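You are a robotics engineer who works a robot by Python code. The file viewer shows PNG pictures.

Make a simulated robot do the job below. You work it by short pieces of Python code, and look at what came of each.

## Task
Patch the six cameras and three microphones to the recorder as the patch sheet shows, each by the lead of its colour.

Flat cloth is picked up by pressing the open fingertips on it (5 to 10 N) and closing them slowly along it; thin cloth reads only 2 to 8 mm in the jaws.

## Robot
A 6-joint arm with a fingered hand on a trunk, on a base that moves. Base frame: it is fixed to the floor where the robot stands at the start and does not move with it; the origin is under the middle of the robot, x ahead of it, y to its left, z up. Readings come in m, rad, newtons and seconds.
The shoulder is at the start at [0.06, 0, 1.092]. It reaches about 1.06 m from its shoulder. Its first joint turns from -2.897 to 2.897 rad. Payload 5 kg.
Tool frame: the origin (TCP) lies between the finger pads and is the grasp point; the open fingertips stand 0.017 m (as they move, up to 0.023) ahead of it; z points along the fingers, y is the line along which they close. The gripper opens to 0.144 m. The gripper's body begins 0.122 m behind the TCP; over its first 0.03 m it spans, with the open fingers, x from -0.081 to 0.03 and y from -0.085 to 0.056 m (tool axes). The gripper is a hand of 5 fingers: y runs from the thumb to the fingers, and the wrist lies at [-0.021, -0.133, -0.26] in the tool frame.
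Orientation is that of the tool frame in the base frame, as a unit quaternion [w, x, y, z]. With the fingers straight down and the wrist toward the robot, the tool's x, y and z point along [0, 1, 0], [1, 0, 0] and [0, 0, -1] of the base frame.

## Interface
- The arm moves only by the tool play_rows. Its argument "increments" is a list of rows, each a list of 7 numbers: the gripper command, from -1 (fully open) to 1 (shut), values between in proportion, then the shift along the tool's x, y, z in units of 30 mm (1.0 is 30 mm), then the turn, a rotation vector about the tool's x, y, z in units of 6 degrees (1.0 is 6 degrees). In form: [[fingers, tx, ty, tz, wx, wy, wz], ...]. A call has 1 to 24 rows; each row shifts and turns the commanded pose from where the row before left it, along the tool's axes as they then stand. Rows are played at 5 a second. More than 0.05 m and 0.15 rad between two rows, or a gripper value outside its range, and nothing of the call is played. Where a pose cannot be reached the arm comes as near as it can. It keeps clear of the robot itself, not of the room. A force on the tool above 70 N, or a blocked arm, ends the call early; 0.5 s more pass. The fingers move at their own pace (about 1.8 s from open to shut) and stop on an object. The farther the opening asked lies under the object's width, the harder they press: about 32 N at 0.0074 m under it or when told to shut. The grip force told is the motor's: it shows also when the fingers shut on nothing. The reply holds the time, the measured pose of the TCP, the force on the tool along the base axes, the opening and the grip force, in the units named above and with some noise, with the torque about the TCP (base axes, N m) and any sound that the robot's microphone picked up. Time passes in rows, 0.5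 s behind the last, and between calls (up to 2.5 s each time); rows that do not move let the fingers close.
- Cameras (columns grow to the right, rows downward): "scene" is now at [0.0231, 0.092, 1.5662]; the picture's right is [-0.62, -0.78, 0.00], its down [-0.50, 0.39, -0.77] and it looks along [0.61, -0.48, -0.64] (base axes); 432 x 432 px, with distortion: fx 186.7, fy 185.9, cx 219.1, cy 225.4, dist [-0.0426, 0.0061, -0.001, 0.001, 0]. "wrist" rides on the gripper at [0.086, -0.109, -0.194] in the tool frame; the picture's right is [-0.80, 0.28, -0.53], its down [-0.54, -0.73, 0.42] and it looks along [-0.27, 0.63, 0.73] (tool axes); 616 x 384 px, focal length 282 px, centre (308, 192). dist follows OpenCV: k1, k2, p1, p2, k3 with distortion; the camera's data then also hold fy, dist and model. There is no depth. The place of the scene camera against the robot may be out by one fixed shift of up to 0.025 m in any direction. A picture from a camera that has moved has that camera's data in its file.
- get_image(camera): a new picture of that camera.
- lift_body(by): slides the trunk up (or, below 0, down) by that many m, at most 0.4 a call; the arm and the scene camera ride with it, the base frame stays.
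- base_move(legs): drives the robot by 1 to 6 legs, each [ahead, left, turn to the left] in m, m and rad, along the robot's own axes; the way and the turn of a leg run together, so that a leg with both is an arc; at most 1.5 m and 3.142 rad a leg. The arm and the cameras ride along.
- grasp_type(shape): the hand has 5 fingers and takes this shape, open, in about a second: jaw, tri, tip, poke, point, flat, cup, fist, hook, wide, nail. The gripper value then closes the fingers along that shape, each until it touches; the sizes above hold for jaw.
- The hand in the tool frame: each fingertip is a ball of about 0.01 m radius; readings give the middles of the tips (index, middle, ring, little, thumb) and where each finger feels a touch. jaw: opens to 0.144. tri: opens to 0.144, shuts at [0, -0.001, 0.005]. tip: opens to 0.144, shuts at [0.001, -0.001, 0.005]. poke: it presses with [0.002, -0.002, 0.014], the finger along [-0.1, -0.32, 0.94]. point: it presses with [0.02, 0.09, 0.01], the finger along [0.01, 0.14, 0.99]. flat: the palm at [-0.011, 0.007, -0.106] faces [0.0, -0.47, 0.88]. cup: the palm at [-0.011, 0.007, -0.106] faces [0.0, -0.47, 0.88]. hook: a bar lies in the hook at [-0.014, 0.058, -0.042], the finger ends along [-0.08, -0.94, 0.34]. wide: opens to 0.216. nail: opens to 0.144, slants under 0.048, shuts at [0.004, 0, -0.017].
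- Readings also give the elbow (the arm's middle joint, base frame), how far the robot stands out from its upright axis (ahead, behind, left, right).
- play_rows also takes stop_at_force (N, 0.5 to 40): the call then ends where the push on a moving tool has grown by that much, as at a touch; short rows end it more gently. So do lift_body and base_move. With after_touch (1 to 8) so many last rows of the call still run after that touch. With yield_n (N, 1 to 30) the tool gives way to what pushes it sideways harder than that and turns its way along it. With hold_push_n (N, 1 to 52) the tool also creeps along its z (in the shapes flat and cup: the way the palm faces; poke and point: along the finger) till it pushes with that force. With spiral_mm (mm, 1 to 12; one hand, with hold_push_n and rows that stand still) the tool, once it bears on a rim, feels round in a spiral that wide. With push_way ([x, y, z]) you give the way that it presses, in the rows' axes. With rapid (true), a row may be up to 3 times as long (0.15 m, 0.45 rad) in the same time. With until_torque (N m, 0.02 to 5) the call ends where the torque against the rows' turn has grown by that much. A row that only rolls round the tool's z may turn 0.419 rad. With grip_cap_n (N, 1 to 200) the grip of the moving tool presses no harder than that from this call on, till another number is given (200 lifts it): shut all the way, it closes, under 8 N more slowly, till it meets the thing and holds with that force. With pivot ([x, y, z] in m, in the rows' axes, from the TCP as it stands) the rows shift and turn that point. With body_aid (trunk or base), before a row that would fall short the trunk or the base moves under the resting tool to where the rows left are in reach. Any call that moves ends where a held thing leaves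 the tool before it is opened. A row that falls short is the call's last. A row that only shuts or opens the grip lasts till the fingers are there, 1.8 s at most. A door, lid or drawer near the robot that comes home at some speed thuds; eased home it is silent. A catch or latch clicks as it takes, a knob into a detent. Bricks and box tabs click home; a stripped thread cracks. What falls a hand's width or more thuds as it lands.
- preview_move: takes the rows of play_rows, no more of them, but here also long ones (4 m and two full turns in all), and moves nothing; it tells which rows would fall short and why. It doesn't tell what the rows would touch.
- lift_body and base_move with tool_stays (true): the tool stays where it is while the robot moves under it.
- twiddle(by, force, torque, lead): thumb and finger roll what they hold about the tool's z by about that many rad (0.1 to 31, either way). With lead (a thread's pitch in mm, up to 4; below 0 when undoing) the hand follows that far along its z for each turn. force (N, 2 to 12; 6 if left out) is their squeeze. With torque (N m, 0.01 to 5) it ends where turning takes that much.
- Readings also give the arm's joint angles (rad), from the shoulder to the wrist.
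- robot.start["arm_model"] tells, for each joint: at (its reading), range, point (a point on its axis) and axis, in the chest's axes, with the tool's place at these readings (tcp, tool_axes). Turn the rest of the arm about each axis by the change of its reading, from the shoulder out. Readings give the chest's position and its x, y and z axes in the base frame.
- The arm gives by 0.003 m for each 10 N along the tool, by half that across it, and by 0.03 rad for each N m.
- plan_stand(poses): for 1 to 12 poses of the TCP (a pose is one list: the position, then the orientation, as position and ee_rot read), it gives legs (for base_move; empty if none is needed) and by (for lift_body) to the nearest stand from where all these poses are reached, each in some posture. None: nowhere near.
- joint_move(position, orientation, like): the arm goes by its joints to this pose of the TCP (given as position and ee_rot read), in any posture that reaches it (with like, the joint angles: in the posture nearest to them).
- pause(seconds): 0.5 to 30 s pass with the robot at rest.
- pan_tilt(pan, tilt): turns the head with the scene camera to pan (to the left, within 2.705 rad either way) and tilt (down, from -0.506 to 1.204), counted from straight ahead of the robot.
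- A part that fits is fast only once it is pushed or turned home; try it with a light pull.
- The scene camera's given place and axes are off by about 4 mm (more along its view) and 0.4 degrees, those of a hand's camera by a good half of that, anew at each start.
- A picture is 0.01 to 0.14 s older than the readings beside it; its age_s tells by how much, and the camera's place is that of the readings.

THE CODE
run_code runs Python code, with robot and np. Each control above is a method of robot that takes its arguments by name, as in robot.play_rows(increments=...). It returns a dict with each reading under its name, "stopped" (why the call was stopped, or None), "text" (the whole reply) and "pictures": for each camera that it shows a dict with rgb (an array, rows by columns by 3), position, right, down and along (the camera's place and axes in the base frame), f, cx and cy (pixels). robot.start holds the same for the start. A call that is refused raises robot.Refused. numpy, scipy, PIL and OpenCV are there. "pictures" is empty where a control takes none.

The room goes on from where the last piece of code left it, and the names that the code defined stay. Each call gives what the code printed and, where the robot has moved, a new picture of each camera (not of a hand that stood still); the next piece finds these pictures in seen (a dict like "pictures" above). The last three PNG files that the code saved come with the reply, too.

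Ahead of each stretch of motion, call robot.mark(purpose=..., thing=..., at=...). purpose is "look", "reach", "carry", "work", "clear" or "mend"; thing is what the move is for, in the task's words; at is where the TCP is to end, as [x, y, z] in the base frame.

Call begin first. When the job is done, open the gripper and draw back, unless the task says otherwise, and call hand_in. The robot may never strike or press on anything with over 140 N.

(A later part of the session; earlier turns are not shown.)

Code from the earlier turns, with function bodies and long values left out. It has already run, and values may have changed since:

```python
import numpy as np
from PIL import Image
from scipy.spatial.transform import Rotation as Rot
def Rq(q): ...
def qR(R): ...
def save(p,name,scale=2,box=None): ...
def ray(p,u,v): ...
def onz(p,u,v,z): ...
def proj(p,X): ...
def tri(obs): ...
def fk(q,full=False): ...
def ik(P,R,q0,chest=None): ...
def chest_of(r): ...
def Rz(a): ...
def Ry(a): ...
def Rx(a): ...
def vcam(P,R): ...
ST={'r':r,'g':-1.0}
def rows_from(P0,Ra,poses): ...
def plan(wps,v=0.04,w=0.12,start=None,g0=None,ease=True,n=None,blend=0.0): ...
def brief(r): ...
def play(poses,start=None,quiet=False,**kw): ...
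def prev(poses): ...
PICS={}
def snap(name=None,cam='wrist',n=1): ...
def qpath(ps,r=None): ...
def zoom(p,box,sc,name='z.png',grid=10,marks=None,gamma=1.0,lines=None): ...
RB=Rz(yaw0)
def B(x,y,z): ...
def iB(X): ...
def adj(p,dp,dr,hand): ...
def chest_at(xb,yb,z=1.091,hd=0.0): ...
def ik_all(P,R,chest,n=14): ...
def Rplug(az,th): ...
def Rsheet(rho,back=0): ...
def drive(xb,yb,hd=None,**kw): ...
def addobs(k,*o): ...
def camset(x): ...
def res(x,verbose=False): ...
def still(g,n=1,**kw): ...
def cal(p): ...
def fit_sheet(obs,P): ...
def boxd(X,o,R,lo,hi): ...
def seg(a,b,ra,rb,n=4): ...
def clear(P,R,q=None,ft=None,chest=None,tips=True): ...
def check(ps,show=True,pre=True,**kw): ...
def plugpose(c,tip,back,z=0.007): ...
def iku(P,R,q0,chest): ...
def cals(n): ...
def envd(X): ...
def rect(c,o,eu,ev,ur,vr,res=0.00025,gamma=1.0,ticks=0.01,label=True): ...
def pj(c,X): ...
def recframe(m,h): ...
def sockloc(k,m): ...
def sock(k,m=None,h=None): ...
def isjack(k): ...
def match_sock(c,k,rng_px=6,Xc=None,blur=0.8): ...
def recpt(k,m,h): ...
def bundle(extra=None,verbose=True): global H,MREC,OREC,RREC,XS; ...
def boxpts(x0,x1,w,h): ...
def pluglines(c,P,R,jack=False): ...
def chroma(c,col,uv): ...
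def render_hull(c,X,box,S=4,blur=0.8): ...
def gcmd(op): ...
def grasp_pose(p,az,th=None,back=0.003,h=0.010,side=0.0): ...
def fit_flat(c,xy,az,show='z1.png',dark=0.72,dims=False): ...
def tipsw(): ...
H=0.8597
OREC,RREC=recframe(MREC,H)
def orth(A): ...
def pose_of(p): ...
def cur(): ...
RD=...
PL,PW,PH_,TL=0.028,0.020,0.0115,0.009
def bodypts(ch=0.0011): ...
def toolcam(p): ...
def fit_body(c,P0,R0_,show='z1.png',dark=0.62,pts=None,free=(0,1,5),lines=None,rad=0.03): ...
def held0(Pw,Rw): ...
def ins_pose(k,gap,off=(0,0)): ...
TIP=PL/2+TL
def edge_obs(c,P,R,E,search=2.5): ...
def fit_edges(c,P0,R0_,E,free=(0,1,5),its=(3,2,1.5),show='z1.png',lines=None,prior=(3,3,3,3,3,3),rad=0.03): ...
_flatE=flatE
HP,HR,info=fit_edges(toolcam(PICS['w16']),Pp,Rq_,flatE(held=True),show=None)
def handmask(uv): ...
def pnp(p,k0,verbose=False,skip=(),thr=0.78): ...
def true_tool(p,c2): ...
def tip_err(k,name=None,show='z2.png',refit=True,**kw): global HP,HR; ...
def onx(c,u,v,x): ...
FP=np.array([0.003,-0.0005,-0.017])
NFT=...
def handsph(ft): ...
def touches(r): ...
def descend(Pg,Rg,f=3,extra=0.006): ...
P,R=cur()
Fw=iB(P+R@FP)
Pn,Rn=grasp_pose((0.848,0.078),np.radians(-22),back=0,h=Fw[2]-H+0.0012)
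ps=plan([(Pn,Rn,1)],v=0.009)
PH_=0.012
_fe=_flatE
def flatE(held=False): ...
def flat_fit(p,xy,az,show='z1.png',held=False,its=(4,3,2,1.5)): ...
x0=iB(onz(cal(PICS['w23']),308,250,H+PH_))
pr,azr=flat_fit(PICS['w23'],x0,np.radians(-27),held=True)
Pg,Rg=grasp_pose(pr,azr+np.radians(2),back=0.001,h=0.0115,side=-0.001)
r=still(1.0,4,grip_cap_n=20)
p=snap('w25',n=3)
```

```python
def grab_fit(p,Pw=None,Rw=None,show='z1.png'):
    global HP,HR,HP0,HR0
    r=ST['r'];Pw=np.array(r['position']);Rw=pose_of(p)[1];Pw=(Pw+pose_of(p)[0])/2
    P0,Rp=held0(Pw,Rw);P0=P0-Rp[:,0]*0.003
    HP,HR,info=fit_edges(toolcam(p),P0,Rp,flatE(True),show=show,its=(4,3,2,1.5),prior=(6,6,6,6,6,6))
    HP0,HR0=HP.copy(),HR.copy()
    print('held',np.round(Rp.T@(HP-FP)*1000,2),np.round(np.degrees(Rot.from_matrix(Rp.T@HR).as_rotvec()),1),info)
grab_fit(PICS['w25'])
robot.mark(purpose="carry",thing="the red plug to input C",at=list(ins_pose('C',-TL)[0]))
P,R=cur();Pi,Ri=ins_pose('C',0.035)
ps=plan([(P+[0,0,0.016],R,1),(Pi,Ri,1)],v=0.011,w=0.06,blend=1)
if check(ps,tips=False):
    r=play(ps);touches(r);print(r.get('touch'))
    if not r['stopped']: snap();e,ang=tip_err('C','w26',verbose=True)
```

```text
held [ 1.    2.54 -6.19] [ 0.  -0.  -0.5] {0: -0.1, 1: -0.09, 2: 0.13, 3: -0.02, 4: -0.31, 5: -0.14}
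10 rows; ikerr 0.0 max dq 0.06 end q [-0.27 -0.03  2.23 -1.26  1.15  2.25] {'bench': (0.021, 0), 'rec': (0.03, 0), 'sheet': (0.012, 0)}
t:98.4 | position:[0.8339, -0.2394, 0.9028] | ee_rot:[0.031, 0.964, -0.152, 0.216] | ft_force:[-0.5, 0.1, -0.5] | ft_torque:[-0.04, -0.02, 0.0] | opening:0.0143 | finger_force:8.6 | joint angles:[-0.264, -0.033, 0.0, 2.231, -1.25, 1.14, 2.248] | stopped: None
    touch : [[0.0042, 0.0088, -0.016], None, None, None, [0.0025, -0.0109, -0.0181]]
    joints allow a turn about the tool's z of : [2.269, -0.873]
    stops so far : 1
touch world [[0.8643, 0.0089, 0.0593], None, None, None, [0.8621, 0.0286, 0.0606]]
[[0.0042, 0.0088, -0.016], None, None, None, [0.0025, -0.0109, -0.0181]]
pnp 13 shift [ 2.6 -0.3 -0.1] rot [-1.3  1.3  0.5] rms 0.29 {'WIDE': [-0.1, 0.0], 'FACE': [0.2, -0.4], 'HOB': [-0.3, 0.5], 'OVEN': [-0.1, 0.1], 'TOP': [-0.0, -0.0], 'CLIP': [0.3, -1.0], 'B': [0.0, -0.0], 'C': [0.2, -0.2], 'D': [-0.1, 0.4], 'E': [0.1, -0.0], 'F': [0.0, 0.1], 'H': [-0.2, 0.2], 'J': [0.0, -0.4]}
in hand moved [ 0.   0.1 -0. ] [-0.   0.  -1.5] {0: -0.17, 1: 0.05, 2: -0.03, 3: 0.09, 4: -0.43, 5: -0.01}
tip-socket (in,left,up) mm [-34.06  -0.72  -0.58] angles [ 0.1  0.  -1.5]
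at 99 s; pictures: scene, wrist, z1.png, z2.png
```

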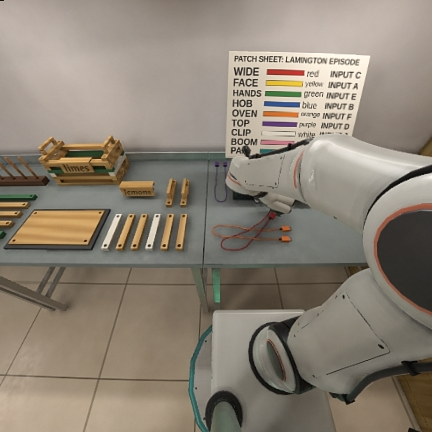

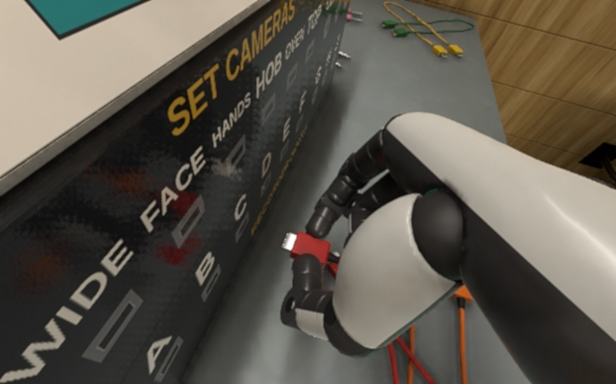

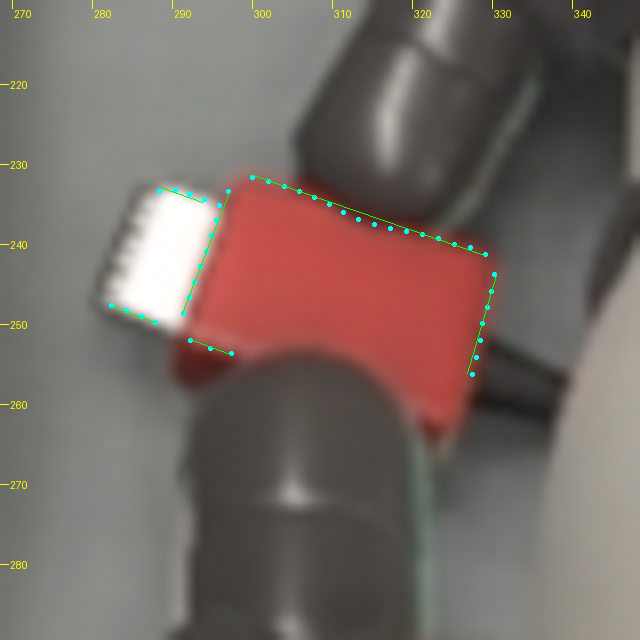

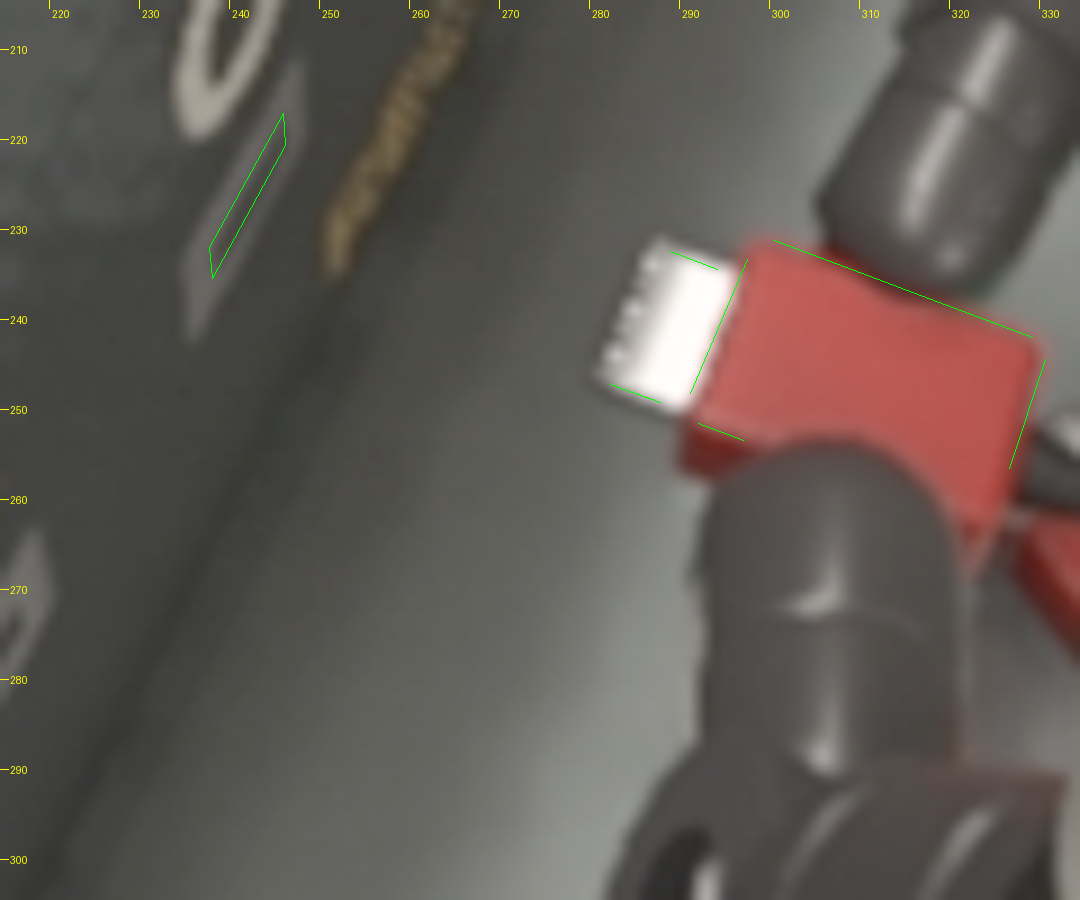

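```python
def rel_target(d,yaw=0.0,pitch=0.0,base=None):
    P,R=base or cur();tip=P+R@(HP+HR[:,0]*TIP);Q=RREC@Rz(yaw)@Ry(pitch)@RREC.T
    return tip+RREC@np.array(d)-Q@(tip-P),Q@R
Pi,Ri=rel_target(np.array([-0.005,0,0])-e,-np.radians(ang[2])*0.7)
r=play(plan([(Pi,Ri,1)],v=0.009));snap()
e,ang=tip_err('C','w27',verbose=True,thr=0.72)
```

```text
t:100.8 | position:[0.8601, -0.2515, 0.9014] | ee_rot:[0.031, 0.966, -0.143, 0.214] | ft_force:[0.5, 0.6, -0.9] | ft_torque:[0.0, 0.02, -0.01] | opening:0.0143 | finger_force:8.9 | joint angles:[-0.237, 0.038, 0.0, 2.155, -1.246, 1.114, 2.224] | stopped: None
    touch : [[0.0032, 0.0083, -0.0158], None, None, None, [0.0023, -0.0108, -0.018]]
    joints allow a turn about the tool's z of : [2.443, -1.047]
    stops so far : 1
pnp 5 shift [ 1.1 -1.  -1.2] rot [ 0.6  0.1 -0.5] rms 0.62 {'TOP': [-0.1, 1.5], 'CLIP': [0.7, -0.1], 'B': [0.0, -0.0], 'E': [-0.1, 0.8], 'F': [0.5, 0.1]}
in hand moved [ 0.1 -0.   0. ] [ 0.   0.  -0.3] {0: -0.24, 1: 0.32, 2: 0.01, 3: 0.19, 4: -0.23, 5: -0.71}
tip-socket (in,left,up) mm [-5.16 -1.73 -1.91] angles [ 0.1  0.1 -0.7]
at 101 s; pictures: scene, wrist, z2.png
```

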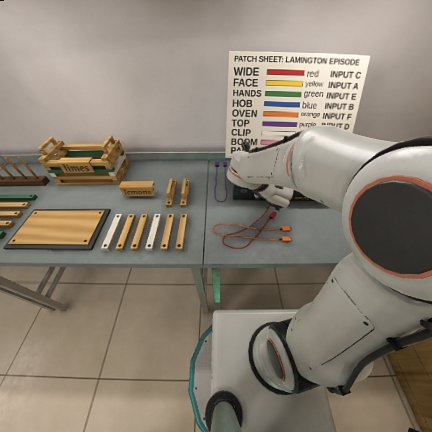

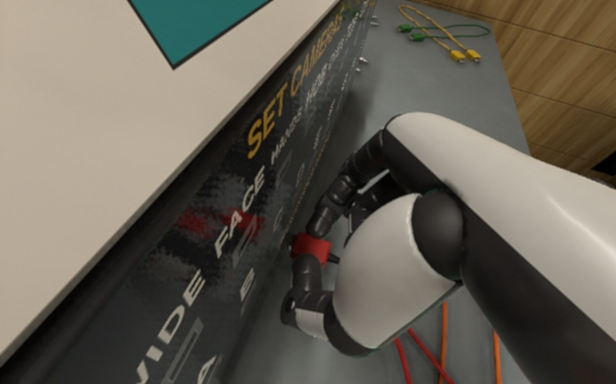

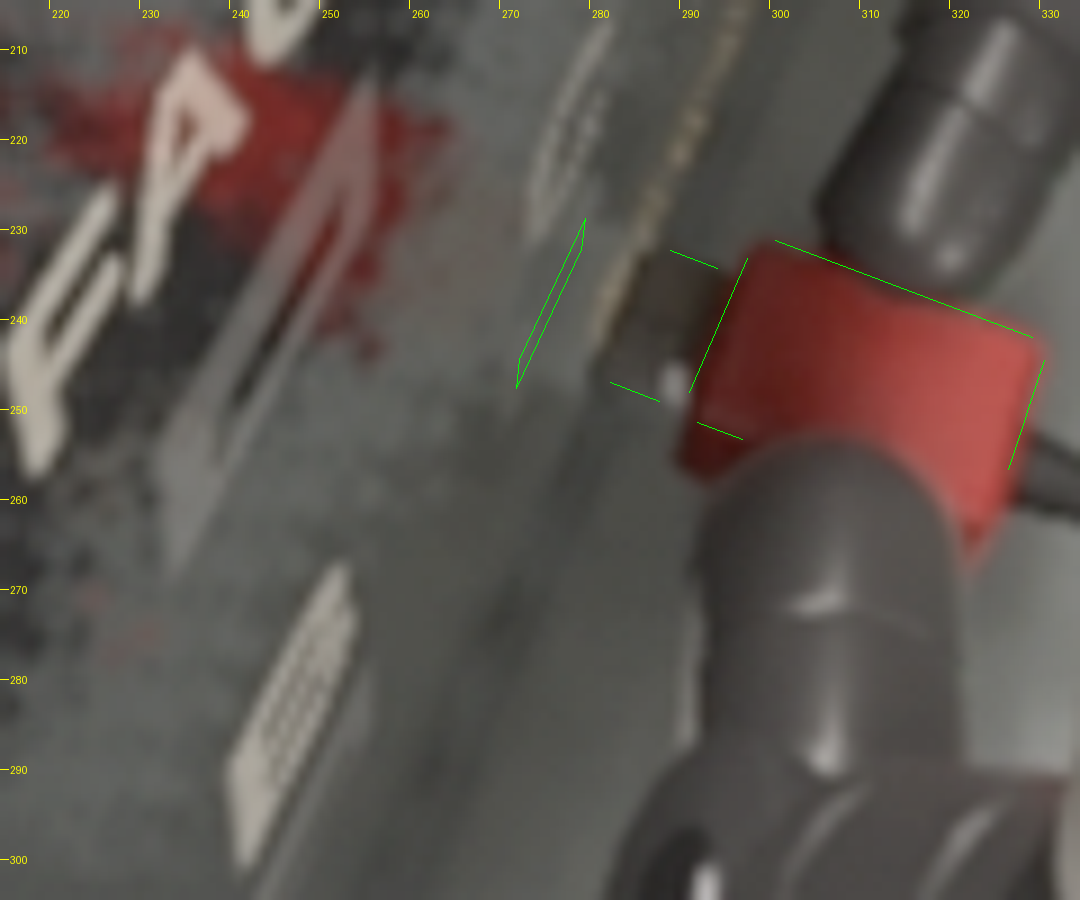

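```python
RD.update({'w17':([0.8356,-0.2337,0.9192],[0.089,0.911,-0.255,0.313]),'w26':([0.8339,-0.2394,0.9028],[0.031,0.964,-0.152,0.216]),'w27':([0.8601,-0.2515,0.9014],[0.031,0.966,-0.143,0.214]),'w23':([0.8373,-0.1793,0.862],[0.072,0.919,-0.327,0.208]),'w24':([0.8415,-0.1801,0.8554],[0.072,0.921,-0.322,0.208]),'w25':([0.8418,-0.18,0.8549],[0.072,0.921,-0.322,0.208])})
for n in['w11','w12','w13','w14','w16','w17','w23','w24','w25','w26','w27']:
    p=PICS[n];Pc,Rc=pose_of(p);Pr,Rr_=np.array(RD[n][0]),Rq(RD[n][1])
    try:
        c2=pnp(p,'C');Pt,Rt=true_tool(p,c2)
        print('  ',n,'pnp-cam',np.round(RREC.T@(Pt-Pc)*1000,1),'pnp-read',np.round(RREC.T@(Pt-Pr)*1000,1),'cam-read',np.round(RREC.T@(Pc-Pr)*1000,1))
    except Exception as ex: print(n,ex)
```

```text
pnp 16 shift [0.3 0.1 0.4] rot [ 7.2  0.2 -3.1] rms 0.12 {}
   w11 pnp-cam [-0.  -1.3  1.2] pnp-read [0.2 1.1 0.2] cam-read [ 0.2  2.4 -1. ]
pnp 4 shift [ 0.6 -0.9 -1.1] rot [-1.3  0.1  0.9] rms 2.35 {'PAN': [5.4, -3.9]}
   w12 pnp-cam [ 0.7 -0.7 -1.3] pnp-read [-0.1  0.7 -0. ] cam-read [-0.8  1.4  1.2]
pnp 5 shift [ 1.  -0.2 -0.6] rot [-1.1  0.4  0.3] rms 2.46 {'PAN': [5.0, -4.2], 'B': [-0.4, -1.4], 'H': [3.8, 1.4]}
   w13 pnp-cam [ 1.1  0.  -0.7] pnp-read [ 0.   0.9 -0.4] cam-read [-1.1  0.9  0.3]
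pnp 6 shift [-0.5 -1.2 -1.3] rot [ 0.2  4.1 -1.4] rms 0.44 {'C': [0.1, 0.7], 'D': [0.3, 1.2]}
   w14 pnp-cam [-1.4 -0.7 -1.4] pnp-read [-0.5  0.5 -0.6] cam-read [0.9 1.2 0.7]
pnp 7 shift [0.8 0.2 0.1] rot [-2.3  1.3 -1. ] rms 0.3 {'D': [0.1, 0.7]}
   w16 pnp-cam [ 0.8  0.8 -0.3] pnp-read [ 0.  -1.2 -1.3] cam-read [-0.7 -1.9 -1.1]
pnp 15 shift [ 0.5 -1.  -1.2] rot [0.1 2.2 1.6] rms 0.21 {'CLIP': [-0.1, -1.0]}
   w17 pnp-cam [ 0.  -1.  -1.2] pnp-read [ 1.3  0.4 -1.4] cam-read [ 1.2  1.4 -0.2]
pnp 9 shift [ 1.7 -2.  -1.3] rot [1.4 1.5 0.3] rms 0.16 {}
   w23 pnp-cam [ 1.3 -2.3 -1.1] pnp-read [ 1.4 -1.5 -1.4] cam-read [ 0.1  0.8 -0.3]
pnp 7 shift [ 0.6 -1.  -1.2] rot [0.7 1.4 1. ] rms 0.37 {'FACE': [-0.0, 0.9], 'C': [-0.1, 0.9]}
   w24 pnp-cam [ 0.3 -1.2 -1.1] pnp-read [-0.8 -0.4 -0.4] cam-read [-1.1  0.8  0.6]
pnp 8 shift [ 1.2 -0.7 -1.7] rot [1. 2. 1.] rms 0.32 {'FACE': [0.0, 0.7], 'C': [-0.1, 1.1]}
   w25 pnp-cam [ 0.8 -0.9 -1.5] pnp-read [-0.4 -0.1 -0.9] cam-read [-1.1  0.8  0.6]
pnp 13 shift [ 2.6 -0.3 -0.1] rot [-1.3  1.3  0.5] rms 0.29 {'CLIP': [0.3, -1.0]}
   w26 pnp-cam [ 2.2 -0.2 -0.2] pnp-read [ 1.4 -2.2 -0.8] cam-read [-0.8 -2.  -0.6]
pnp 5 shift [ 1.1 -1.  -1.2] rot [ 0.6  0.1 -0.5] rms 0.62 {'TOP': [-0.1, 1.5], 'CLIP': [0.7, -0.1], 'E': [-0.1, 0.8]}
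   w27 pnp-cam [ 1.1 -1.2 -1.1] pnp-read [ 1.6 -0.3 -0.7] cam-read [0.5 0.8 0.4]
at 101 s; pictures: none, as the robot has not moved
```

```python
def depth(k,r=None):
    r=r or ST['r'];P,R=np.array(r['position']),Rq(r['ee_rot']);e=RREC.T@(P+R@(HP+HR[:,0]*TIP)-sock(k))
    F=RREC.T@np.array(r.get('mean force',r['ft_force']));print('tip by reading (in,left,up)',np.round(e*1000,1),'force',np.round(F,1));return e,F
def push_rows(d0,dist,step=0.0015):
    base=cur();n=int(np.ceil(dist/step));out=[]
    for i in range(1,n+1):
        P,R=rel_target(np.array([d0[0]*min(i/2,1)+dist*i/n,d0[1]*min(i/2,1),d0[2]*min(i/2,1)]),base=base);out.append((P,R,1))
    return out
depth('C')
r=play(push_rows([0,0.0012,0.0013],0.015),stop_at_force=3);depth('C');print(r['text'])
p=snap('w28',n=3);zoom(p,(240,200,350,300),9,'z2.png',gamma=0.6)
```

```text
tip by reading (in,left,up) [-6.7 -1.4 -1.2] force [ 0.3  0.7 -0.9]
t:103.0 | position:[0.8689, -0.2518, 0.9037] | ee_rot:[0.031, 0.965, -0.145, 0.215] | ft_force:[-0.7, -0.1, 0.4] | ft_torque:[0.0, 0.01, -0.01] | opening:0.0133 | finger_force:15.4 | joint angles:[-0.236, 0.052, 0.0, 2.133, -1.244, 1.117, 2.215] | stopped: stopped in row 7: the force on the tool changed by as much as was asked; the commanded pose now lies on the row's line, as far along as the tool got
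    touch : [[0.0033, 0.009, -0.0146], None, None, None, [0.0016, -0.0112, -0.016]]
    joints allow a turn about the tool's z of : [2.269, -1.047]
    stops so far : 1
    stopped in row 7 : the force on the tool changed by as much as was asked; the commanded pose now lies on the row's line, as far along as the tool got
tip by reading (in,left,up) [1.7 1.  1.1] force [-0.6 -0.3  0.4]
t: 103.0
position: [0.8689, -0.2518, 0.9037]
ee_rot: [0.031, 0.965, -0.145, 0.215]
ft_force: [-0.7, -0.1, 0.4]
ft_torque: [0.0, 0.01, -0.01]
opening: 0.0133
finger_force: 15.4
shape: nail
fingertips: [[0.0049, 0.0162, -0.0157], [-0.0123, -0.0033, -0.0833], [-0.0348, -0.0063, -0.0916], [-0.0528, -0.0069, -0.1006], [0.003, -0.02, -0.0175]]
touch: [[0.0033, 0.009, -0.0146], -, -, -, [0.0016, -0.0112, -0.016]]
joint angles: [-0.236, 0.052, 0.0, 2.133, -1.244, 1.117, 2.215]
elbow: [0.422, -0.0621, 1.3398]
joints allow a turn about the tool's z of: [2.269, -1.047]
trunk travel left (down, up): [-0.394, 0.196]
robot x, y, heading: [0.3088, -0.0419, -0.305]
stands out: [0.608, 0.319, 0.319, 0.319]
chest position: [0.3107, -0.0405, 0.9853]
chest axes: [[0.9534, -0.3017, -0.0007], [0.3017, 0.9534, -0.0005], [0.0008, 0.0003, 1.0]]
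head pan, tilt: [0.002, 0.901]
stops so far: 1
stopped in row 7: the force on the tool changed by as much as was asked; the commanded pose now lies on the row's line, as far along as the tool got
at 103 s; pictures: scene, wrist, z2.png
```

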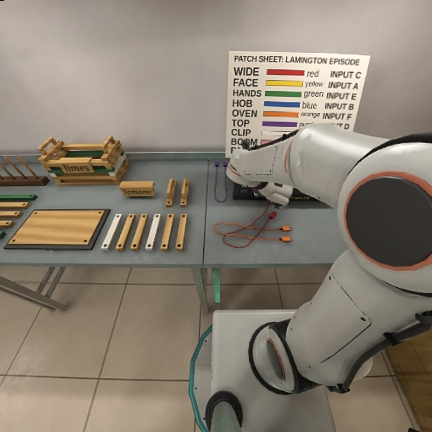

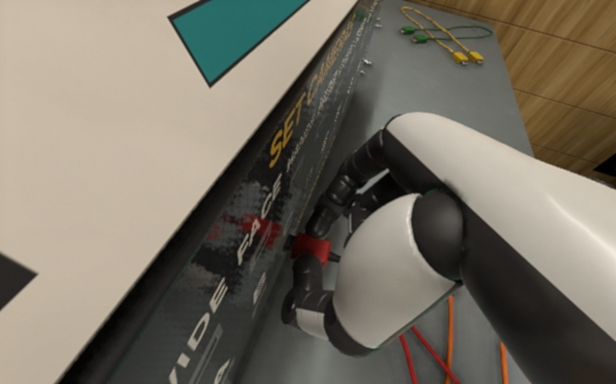

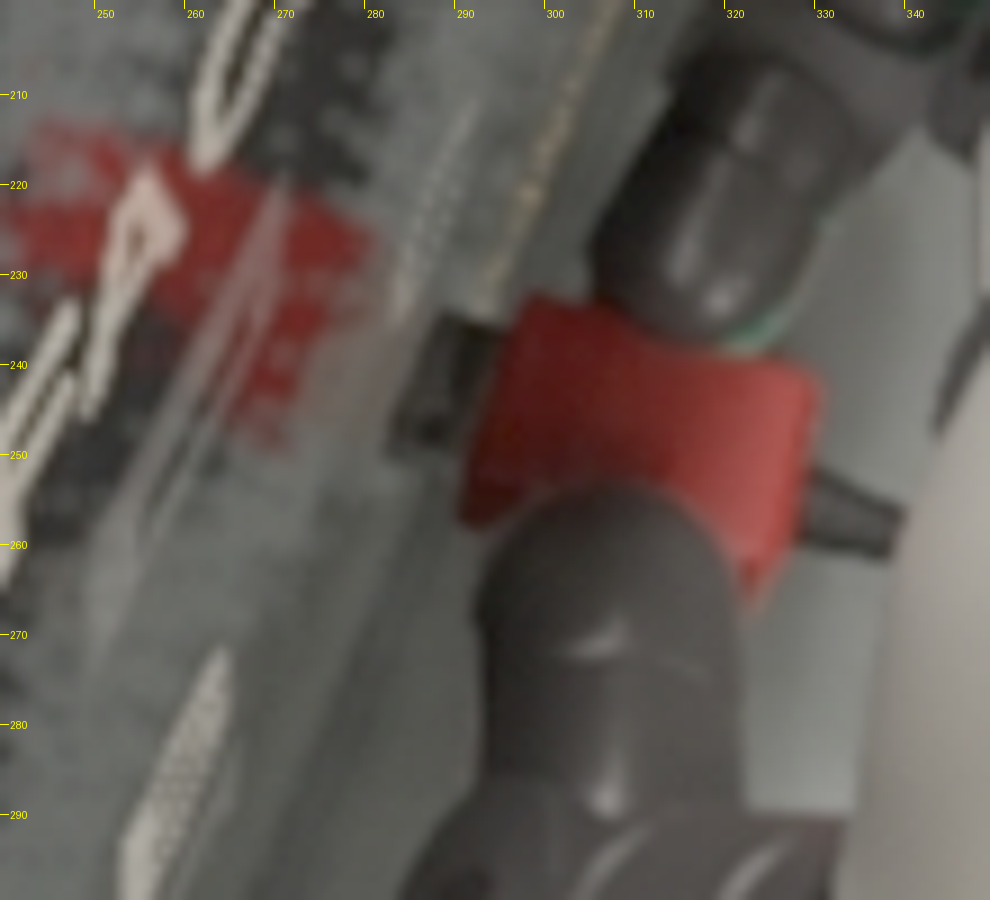

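```python
t=toolcam(PICS['w28'])
piv=np.array([0.003,-0.001,-0.017])
E=flatE(True)+[((-17,-2.3,0.0),(-22,-1.6,0),4),((-17,2.3,0),(-22,1.6,0),4)]
for n in['w25','w27','w28']:
  for free in[(0,1,5),(0,1,4),(0,1,4,5),(0,1,3,4,5)]:
    P_,R_,info=fit_edges(toolcam(PICS[n]),HP0,HR0,E,free=free,show='z1.png',its=(3.5,2.5,2,1.5),prior=(2,2,1,3,4,4))
    print(n,free,np.round(HR0.T@(P_-HP0)*1000,1),np.round(np.degrees(Rot.from_matrix(HR0.T@R_).as_rotvec()),1),info)
im=Image.new('RGB',(1600,700))
im.paste(zoom(PICS['w27'],(270,215,350,285),10,None,gamma=0.5),(0,0));im.paste(zoom(PICS['w28'],(270,215,350,285),10,None,gamma=0.5),(800,0));im.save('z2.png')
```

```text
w25 (0, 1, 5) [0.  0.3 0. ] [ 0.   0.  -1.5] {0: 0.1, 1: -0.08, 2: 0.06, 3: 0.14, 4: -0.19, 5: 0.05, 6: -1.11, 7: -0.13}
w25 (0, 1, 4) [ 0.2  0.4 -0. ] [ 0.  -3.1  0. ] {0: 0.1, 1: -0.12, 2: 0.23, 3: 0.03, 4: -0.09, 5: 0.04, 6: -0.96, 7: -0.09}
w25 (0, 1, 4, 5) [ 0.2  0.4 -0. ] [ 0.  -2.9 -0.1] {0: 0.1, 1: -0.12, 2: 0.22, 3: 0.03, 4: -0.09, 5: 0.04, 6: -0.96, 7: -0.09}
w25 (0, 1, 3, 4, 5) [0.2 0.4 0. ] [ 0.1 -2.9 -0. ] {0: 0.1, 1: -0.12, 2: 0.22, 3: 0.01, 4: -0.11, 5: 0.04, 6: -0.95, 7: -0.09}
w27 (0, 1, 5) [ 0.1  0.3 -0. ] [ 0.   0.  -3.2] {0: -0.11, 1: 0.26, 2: -0.04, 3: 0.21, 4: -0.06, 5: -0.68, 6: 0.56, 7: -0.19}
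w27 (0, 1, 4) [0.4 0.4 0. ] [ 0.  -6.5  0. ] {0: -0.14, 1: 0.22, 2: -0.05, 3: 0.28, 4: -0.02, 5: -0.54, 6: -0.14, 7: -0.11}
w27 (0, 1, 4, 5) [ 0.4  0.3 -0. ] [ 0.  -4.8 -0.9] {0: -0.14, 1: 0.37, 2: -0.04, 3: 0.21, 4: -0.04, 5: -0.46, 6: -0.25, 7: -0.12}
w27 (0, 1, 3, 4, 5) [0.4 0.5 0. ] [ 1.9 -7.6  0.6] {0: -0.07, 1: 0.23, 2: -0.01, 3: -0.13, 4: -0.15, 5: -0.31, 6: -1.04, 7: -0.02}
w28 (0, 1, 5) [-0.4  0.4  0. ] [-0.  -0.   0.4] {0: -0.07, 1: 0.0, 2: 0.03, 4: -0.05, 5: -0.7, 6: -0.14, 7: -0.12}
w28 (0, 1, 4) [-0.4  0.4  0. ] [ 0.   0.6 -0. ] {0: -0.09, 1: 0.01, 2: -0.02, 4: -0.01, 5: -0.75, 6: -0.1, 7: -0.07}
w28 (0, 1, 4, 5) [-0.2  0.5  0. ] [-0.  -2.   1.4] {0: -0.07, 1: -0.09, 2: 0.02, 4: -0.03, 5: -0.76, 6: -0.12, 7: -0.09}
w28 (0, 1, 3, 4, 5) [-0.2  0.5 -0. ] [ 4.3 -2.5  1.4] {0: -0.08, 1: -0.07, 2: 0.03, 4: -0.06, 5: -0.05, 6: -0.88, 7: -0.04}
at 103 s; pictures: z1.png, z2.png
```

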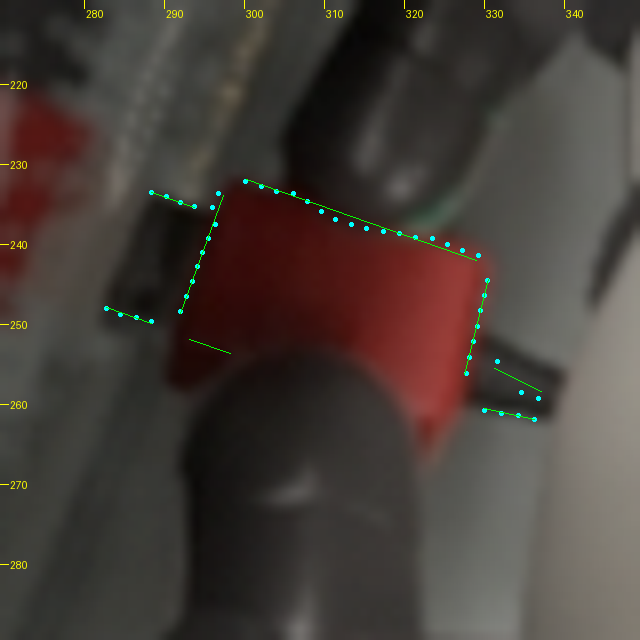

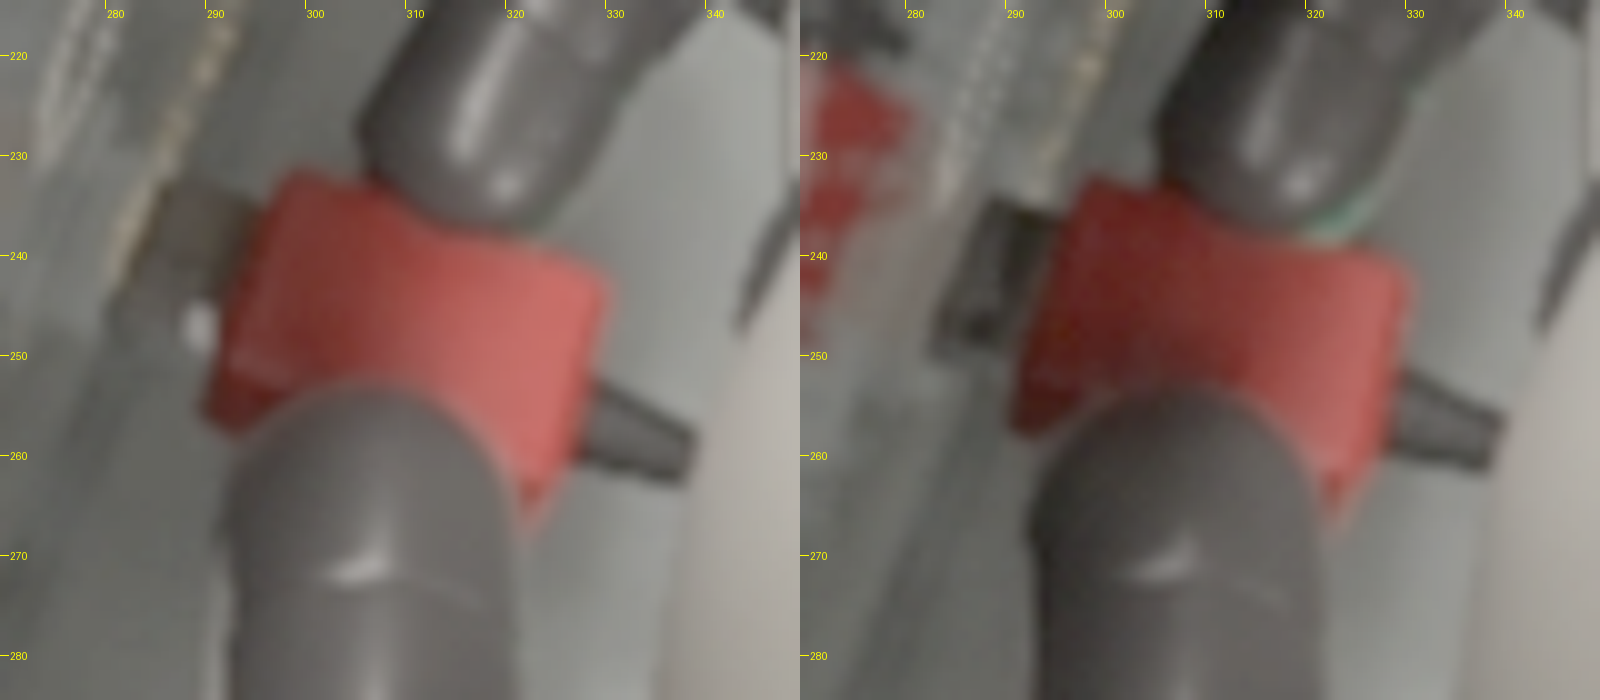

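```python
r=play(push_rows([0,0,-0.0013],0.009,step=0.001),stop_at_force=6);depth('C');print([l for l in r['text'].split('\n') if 'sound' in l or 'heard' in l or 'click' in l])
p=snap('w29',n=3);zoom(p,(270,215,350,285),10,'z2.png',gamma=0.5)
```

```text
t:104.9 | position:[0.8698, -0.2522, 0.9022] | ee_rot:[0.031, 0.965, -0.145, 0.216] | ft_force:[-2.5, 0.2, 1.2] | ft_torque:[0.01, -0.07, 0.01] | opening:0.0134 | finger_force:20.3 | joint angles:[-0.236, 0.059, 0.0, 2.128, -1.246, 1.114, 2.218] | stopped: stopped in row 7: the force on the tool changed by as much as was asked; the commanded pose now lies on the row's line, as far along as the tool got
    touch : [[0.0007, 0.0082, -0.0116], None, None, None, [0.0001, -0.0108, -0.0145]]
    joints allow a turn about the tool's z of : [2.269, -1.047]
    stops so far : 1
    stopped in row 7 : the force on the tool changed by as much as was asked; the commanded pose now lies on the row's line, as far along as the tool got
tip by reading (in,left,up) [ 2.7  0.9 -0.3] force [-2.4 -0.6  1.2]
[]
at 105 s; pictures: scene, wrist, z2.png
```

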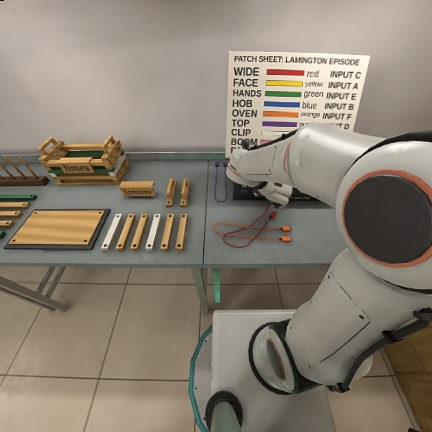

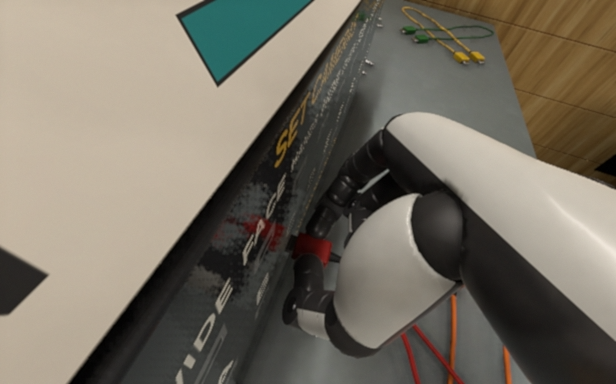

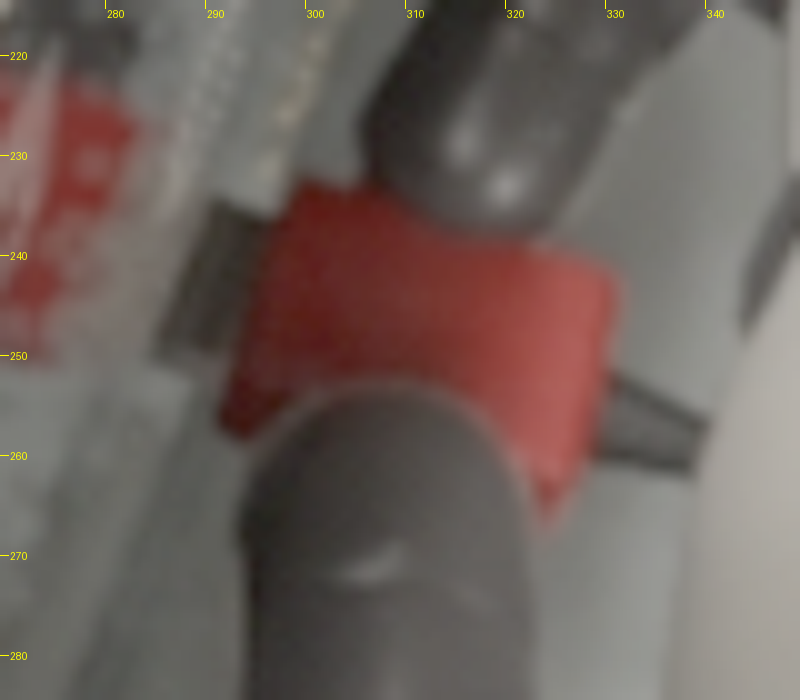

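```python
P,R=cur();way=(R.T@RREC[:,0]).tolist()
robot.mark(purpose="work",thing="the red plug into input C",at=list(ins_pose('C',-TL)[0]))
r=still(1.0,4,hold_push_n=13,spiral_mm=2,push_way=way);depth('C');print(r['text'])
p=snap('w30',n=3);zoom(p,(270,215,350,285),10,'z2.png',gamma=0.5)
```

```text
t:121.7 | position:[0.872, -0.2528, 0.9066] | ee_rot:[0.031, 0.965, -0.142, 0.218] | ft_force:[-4.4, 3.3, 0.8] | ft_torque:[-0.04, -0.02, -0.01] | opening:0.0125 | finger_force:20.8 | joint angles:[-0.236, 0.058, 0.0, 2.124, -1.25, 1.114, 2.218] | stopped: None
    mean force : [-4.66, 1.84, -0.47]
    touch : [[0.002, 0.0089, -0.0115], None, None, None, [0.0016, -0.0108, -0.0156]]
    joints allow a turn about the tool's z of : [2.269, -1.047]
    the tool went since the first touch : [0.0019, -0.0005, 0.004]
    stops so far : 1
tip by reading (in,left,up) [4.9 1.2 4.1] force [-5.   0.3 -0.5]
t: 121.7
position: [0.872, -0.2528, 0.9066]
ee_rot: [0.031, 0.965, -0.142, 0.218]
ft_force: [-4.4, 3.3, 0.8]
mean force: [-4.66, 1.84, -0.47]
ft_torque: [-0.04, -0.02, -0.01]
opening: 0.0125
finger_force: 20.8
shape: nail
fingertips: [[0.0041, 0.0162, -0.0155], [-0.0123, -0.0033, -0.0833], [-0.0358, -0.0059, -0.0942], [-0.0529, -0.0082, -0.1016], [0.0029, -0.0195, -0.0185]]
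touch: [[0.002, 0.0089, -0.0115], -, -, -, [0.0016, -0.0108, -0.0156]]
joint angles: [-0.236, 0.058, 0.0, 2.124, -1.25, 1.114, 2.218]
elbow: [0.4301, -0.0675, 1.3389]
joints allow a turn about the tool's z of: [2.269, -1.047]
the tool went since the first touch: [0.0019, -0.0005, 0.004]
trunk travel left (down, up): [-0.394, 0.196]
robot x, y, heading: [0.3088, -0.0419, -0.305]
stands out: [0.613, 0.319, 0.319, 0.319]
chest position: [0.31, -0.0401, 0.9852]
chest axes: [[0.9534, -0.3018, -0.0003], [0.3018, 0.9534, -0.0006], [0.0005, 0.0005, 1.0]]
head pan, tilt: [0.002, 0.901]
stops so far: 1
at 122 s; pictures: scene, wrist, z2.png
```

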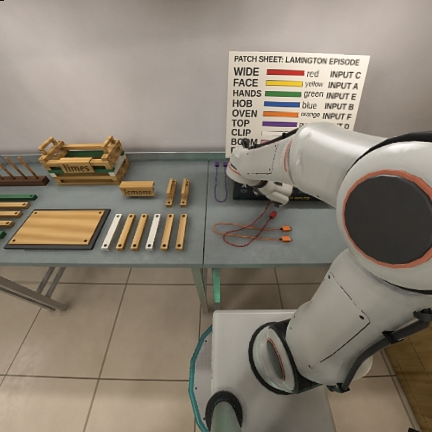

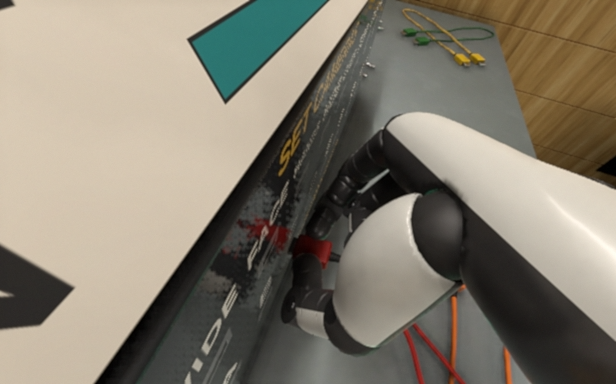

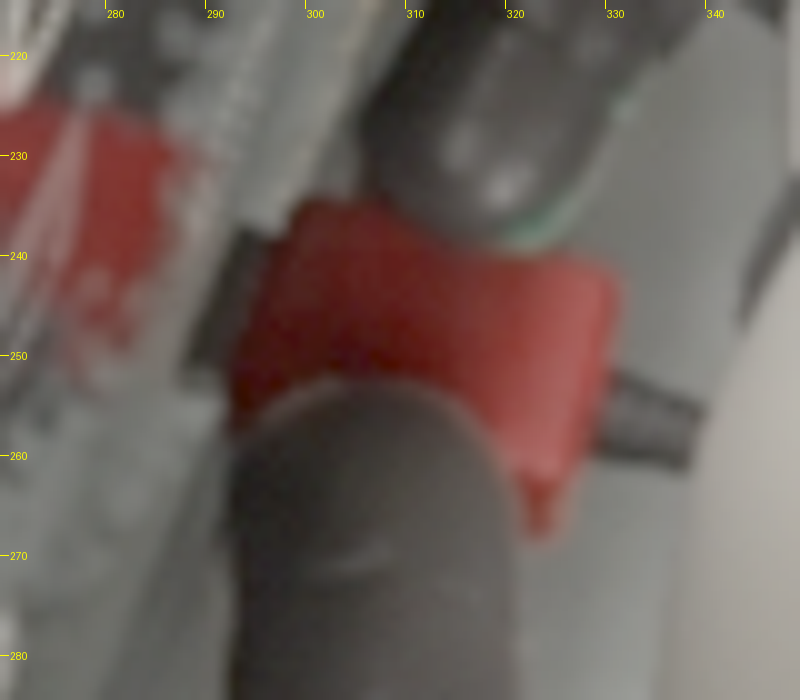

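```python
base=cur()
ps=[(*rel_target([0,-0.0003*t,-0.005*t],base=base),1) for t in(0.33,0.66,1.0)]
r=play(ps,stop_at_force=12);depth('C')
p=snap('w31',n=3)
r=play(push_rows([0,0,0],0.008,step=0.001),stop_at_force=10);depth('C');print([l for l in r['text'].split('\n') if 'sound' in l or 'heard' in l or 'click' in l])
p=snap('w32',n=3)
def pair(*ns,box=(270,215,350,285),sc=8,name='z2.png',gamma=0.5):
    w=(box[2]-box[0])*sc;im=Image.new('RGB',(w*len(ns),(box[3]-box[1])*sc))
    for i,n in enumerate(ns): im.paste(zoom(PICS[n],box,sc,None,gamma=gamma),(w*i,0))
    im.save(name)
pair('w31','w32',sc=10)
```

```text
t:122.6 | position:[0.8719, -0.2548, 0.903] | ee_rot:[0.031, 0.965, -0.143, 0.22] | ft_force:[-6.0, 3.0, 2.5] | ft_torque:[-0.09, -0.16, 0.01] | opening:0.0131 | finger_force:20.2 | joint angles:[-0.236, 0.061, 0.0, 2.128, -1.253, 1.105, 2.232] | stopped: None
    touch : [[0.0021, 0.0086, -0.0134], None, None, None, [0.0018, -0.0104, -0.0141]]
    joints allow a turn about the tool's z of : [2.269, -1.047]
    stops so far : 1
tip by reading (in,left,up) [ 5.4 -0.8  0.6] force [-6.6  0.9  2.5]
t:124.9 | position:[0.8767, -0.2552, 0.9038] | ee_rot:[0.031, 0.964, -0.145, 0.221] | ft_force:[-12.6, 6.2, 4.7] | ft_torque:[-0.04, -0.19, -0.02] | opening:0.0139 | finger_force:20.0 | joint angles:[-0.232, 0.075, 0.0, 2.112, -1.253, 1.105, 2.231] | stopped: None
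    touch : [[0.0018, 0.0095, -0.0121], None, None, None, [0.0005, -0.0104, -0.0148]]
    joints allow a turn about the tool's z of : [2.269, -1.047]
    heard : snap
    stops so far : 1
tip by reading (in,left,up) [10.1  0.2  1.5] force [-13.9   1.9   4.7]
['heard: snap']
at 125 s; pictures: scene, wrist, z2.png
```

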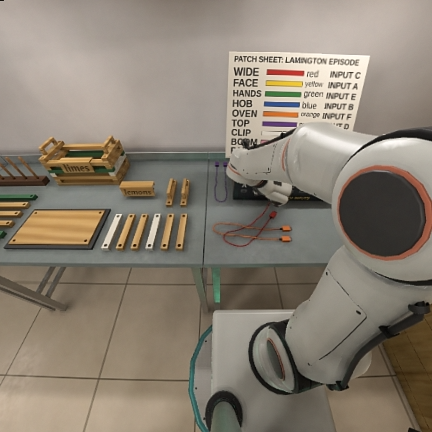

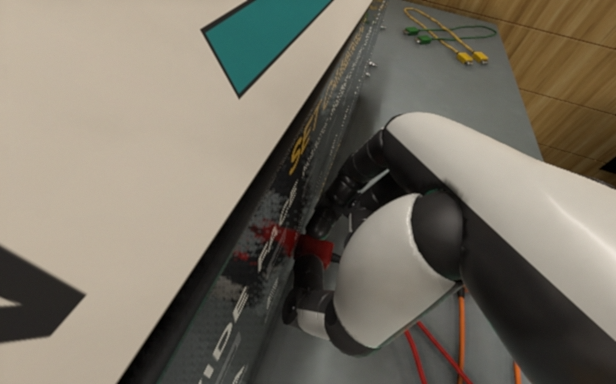

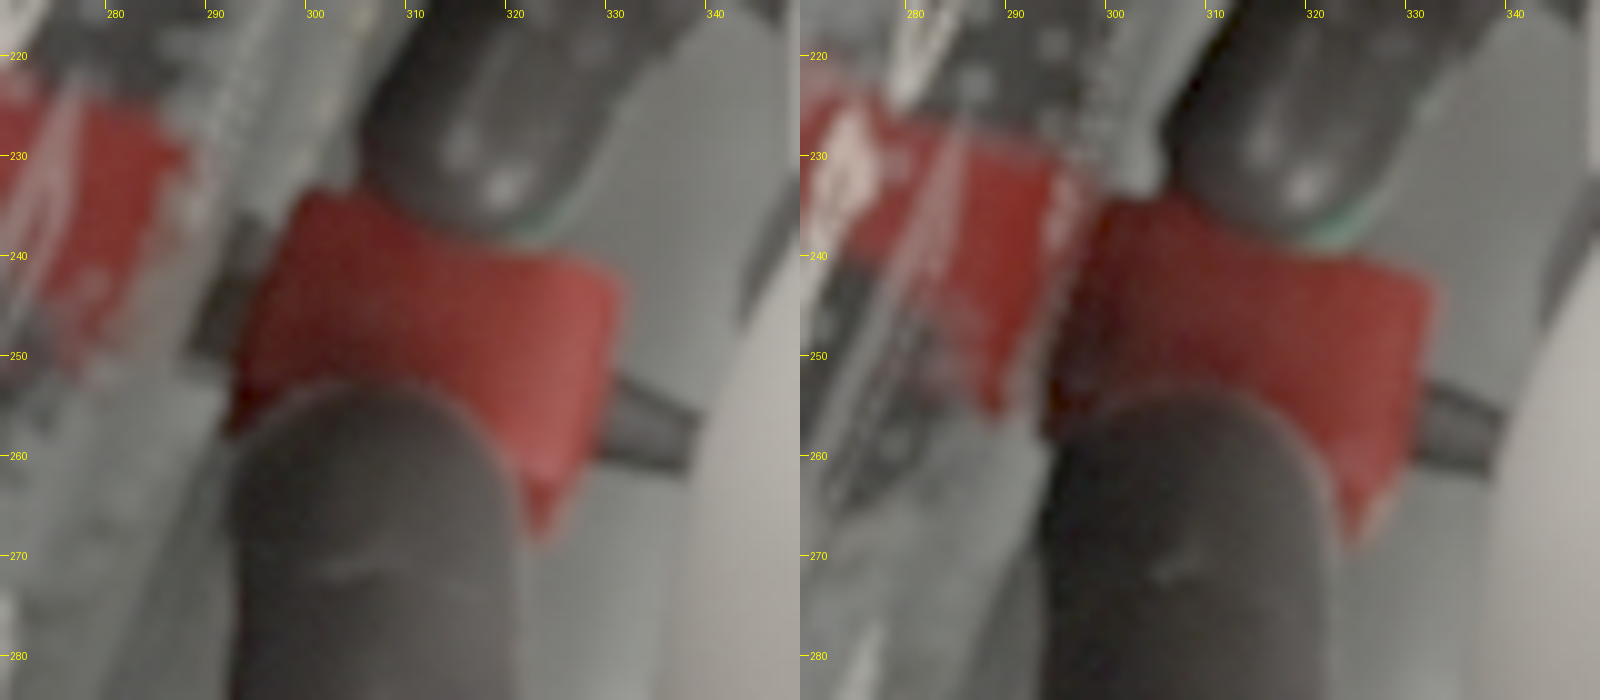

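```python
base=cur()
r=play([(*rel_target([-0.0025,0,0.0003],base=base),1),(*rel_target([-0.0045,0,0.0006],base=base),1)]+[(*rel_target([-0.0045,0,0.0006],base=base),1)]*2);depth('C')
p=snap('w33',n=3);pair('w32','w33',sc=10)
```

```text
t:125.8 | position:[0.8762, -0.2549, 0.9041] | ee_rot:[0.031, 0.965, -0.142, 0.22] | ft_force:[-4.8, 2.9, 1.9] | ft_torque:[-0.04, -0.09, 0.01] | opening:0.0135 | finger_force:20.3 | joint angles:[-0.232, 0.068, 0.0, 2.117, -1.253, 1.105, 2.227] | stopped: None
    mean force : [-3.94, 2.55, 2.66]
    touch : [[0.0013, 0.009, -0.0133], None, None, None, [0.0009, -0.0113, -0.0157]]
    joints allow a turn about the tool's z of : [2.269, -1.047]
    stops so far : 1
tip by reading (in,left,up) [9.5 0.5 1.7] force [-4.5  1.2  2.7]
at 126 s; pictures: scene, wrist, z2.png
```

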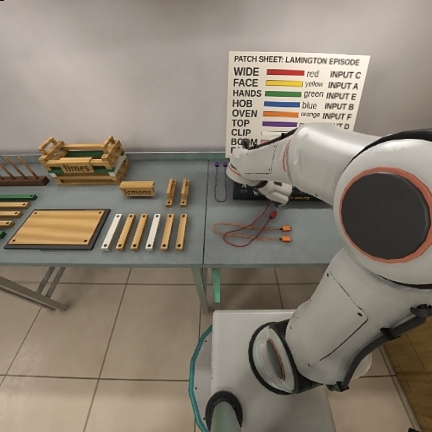

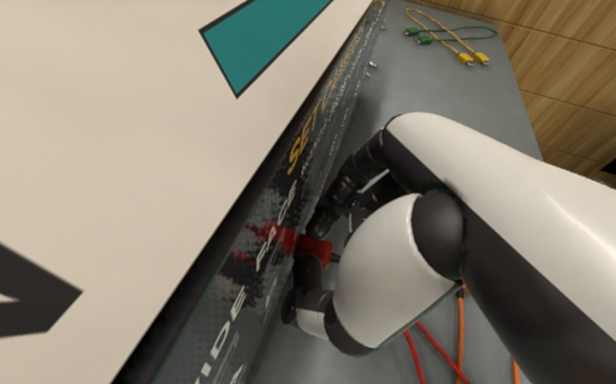

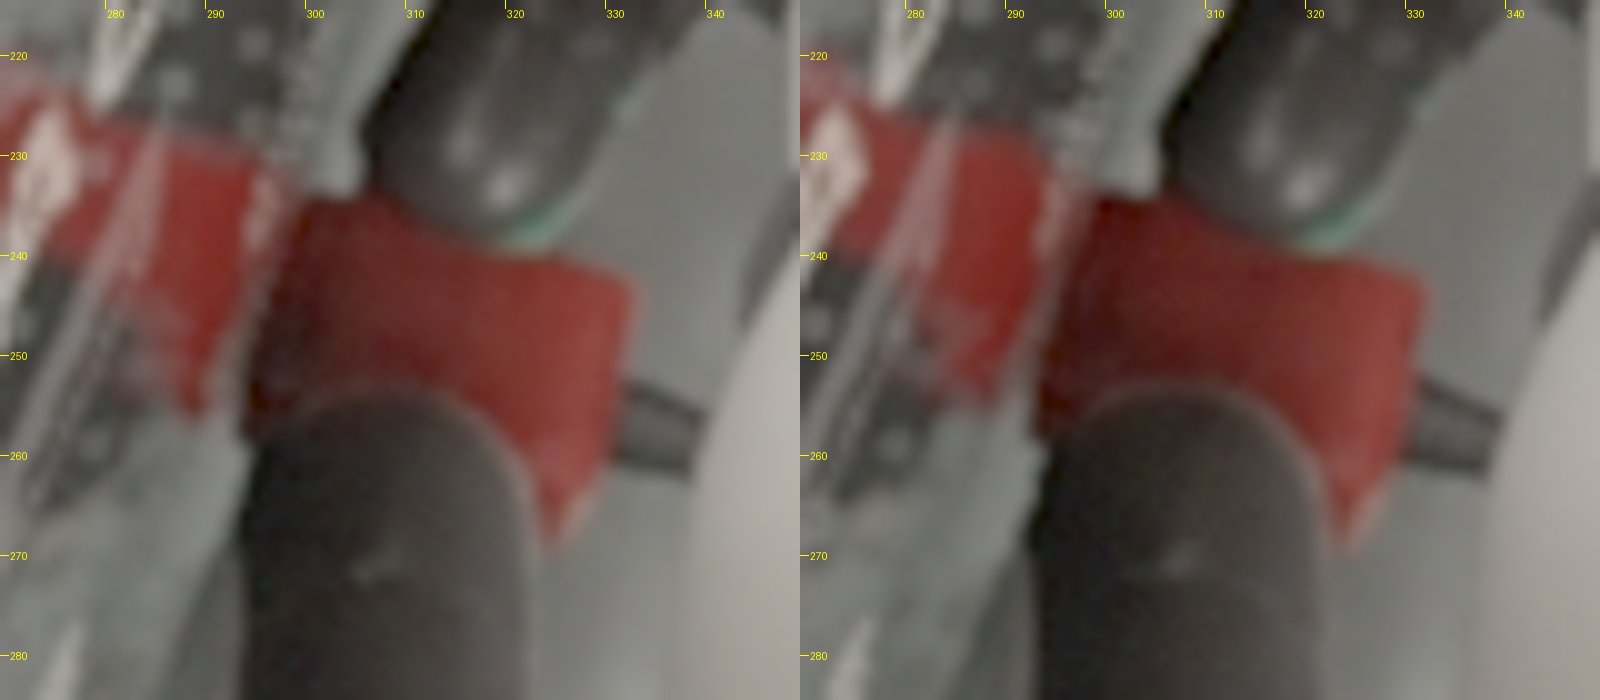

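```python
base=cur()
r=play([(*rel_target([-0.0037,0.0005,0.0008],base=base),1)]*3);depth('C')
p=snap('w34',n=3);pair('w33','w34',sc=10)
```

```text
t:126.5 | position:[0.8739, -0.2547, 0.9028] | ee_rot:[0.031, 0.965, -0.141, 0.219] | ft_force:[3.2, 1.4, 2.6] | ft_torque:[0.01, 0.02, 0.05] | opening:0.0131 | finger_force:20.4 | joint angles:[-0.234, 0.065, 0.0, 2.122, -1.253, 1.105, 2.227] | stopped: None
    mean force : [2.59, 0.65, 1.46]
    touch : [[0.002, 0.0075, -0.0139], None, None, None, [0.0031, -0.0113, -0.0145]]
    joints allow a turn about the tool's z of : [2.269, -1.047]
    stops so far : 1
tip by reading (in,left,up) [7.3 0.  0.4] force [2.2 1.4 1.5]
at 127 s; pictures: scene, wrist, z2.png
```

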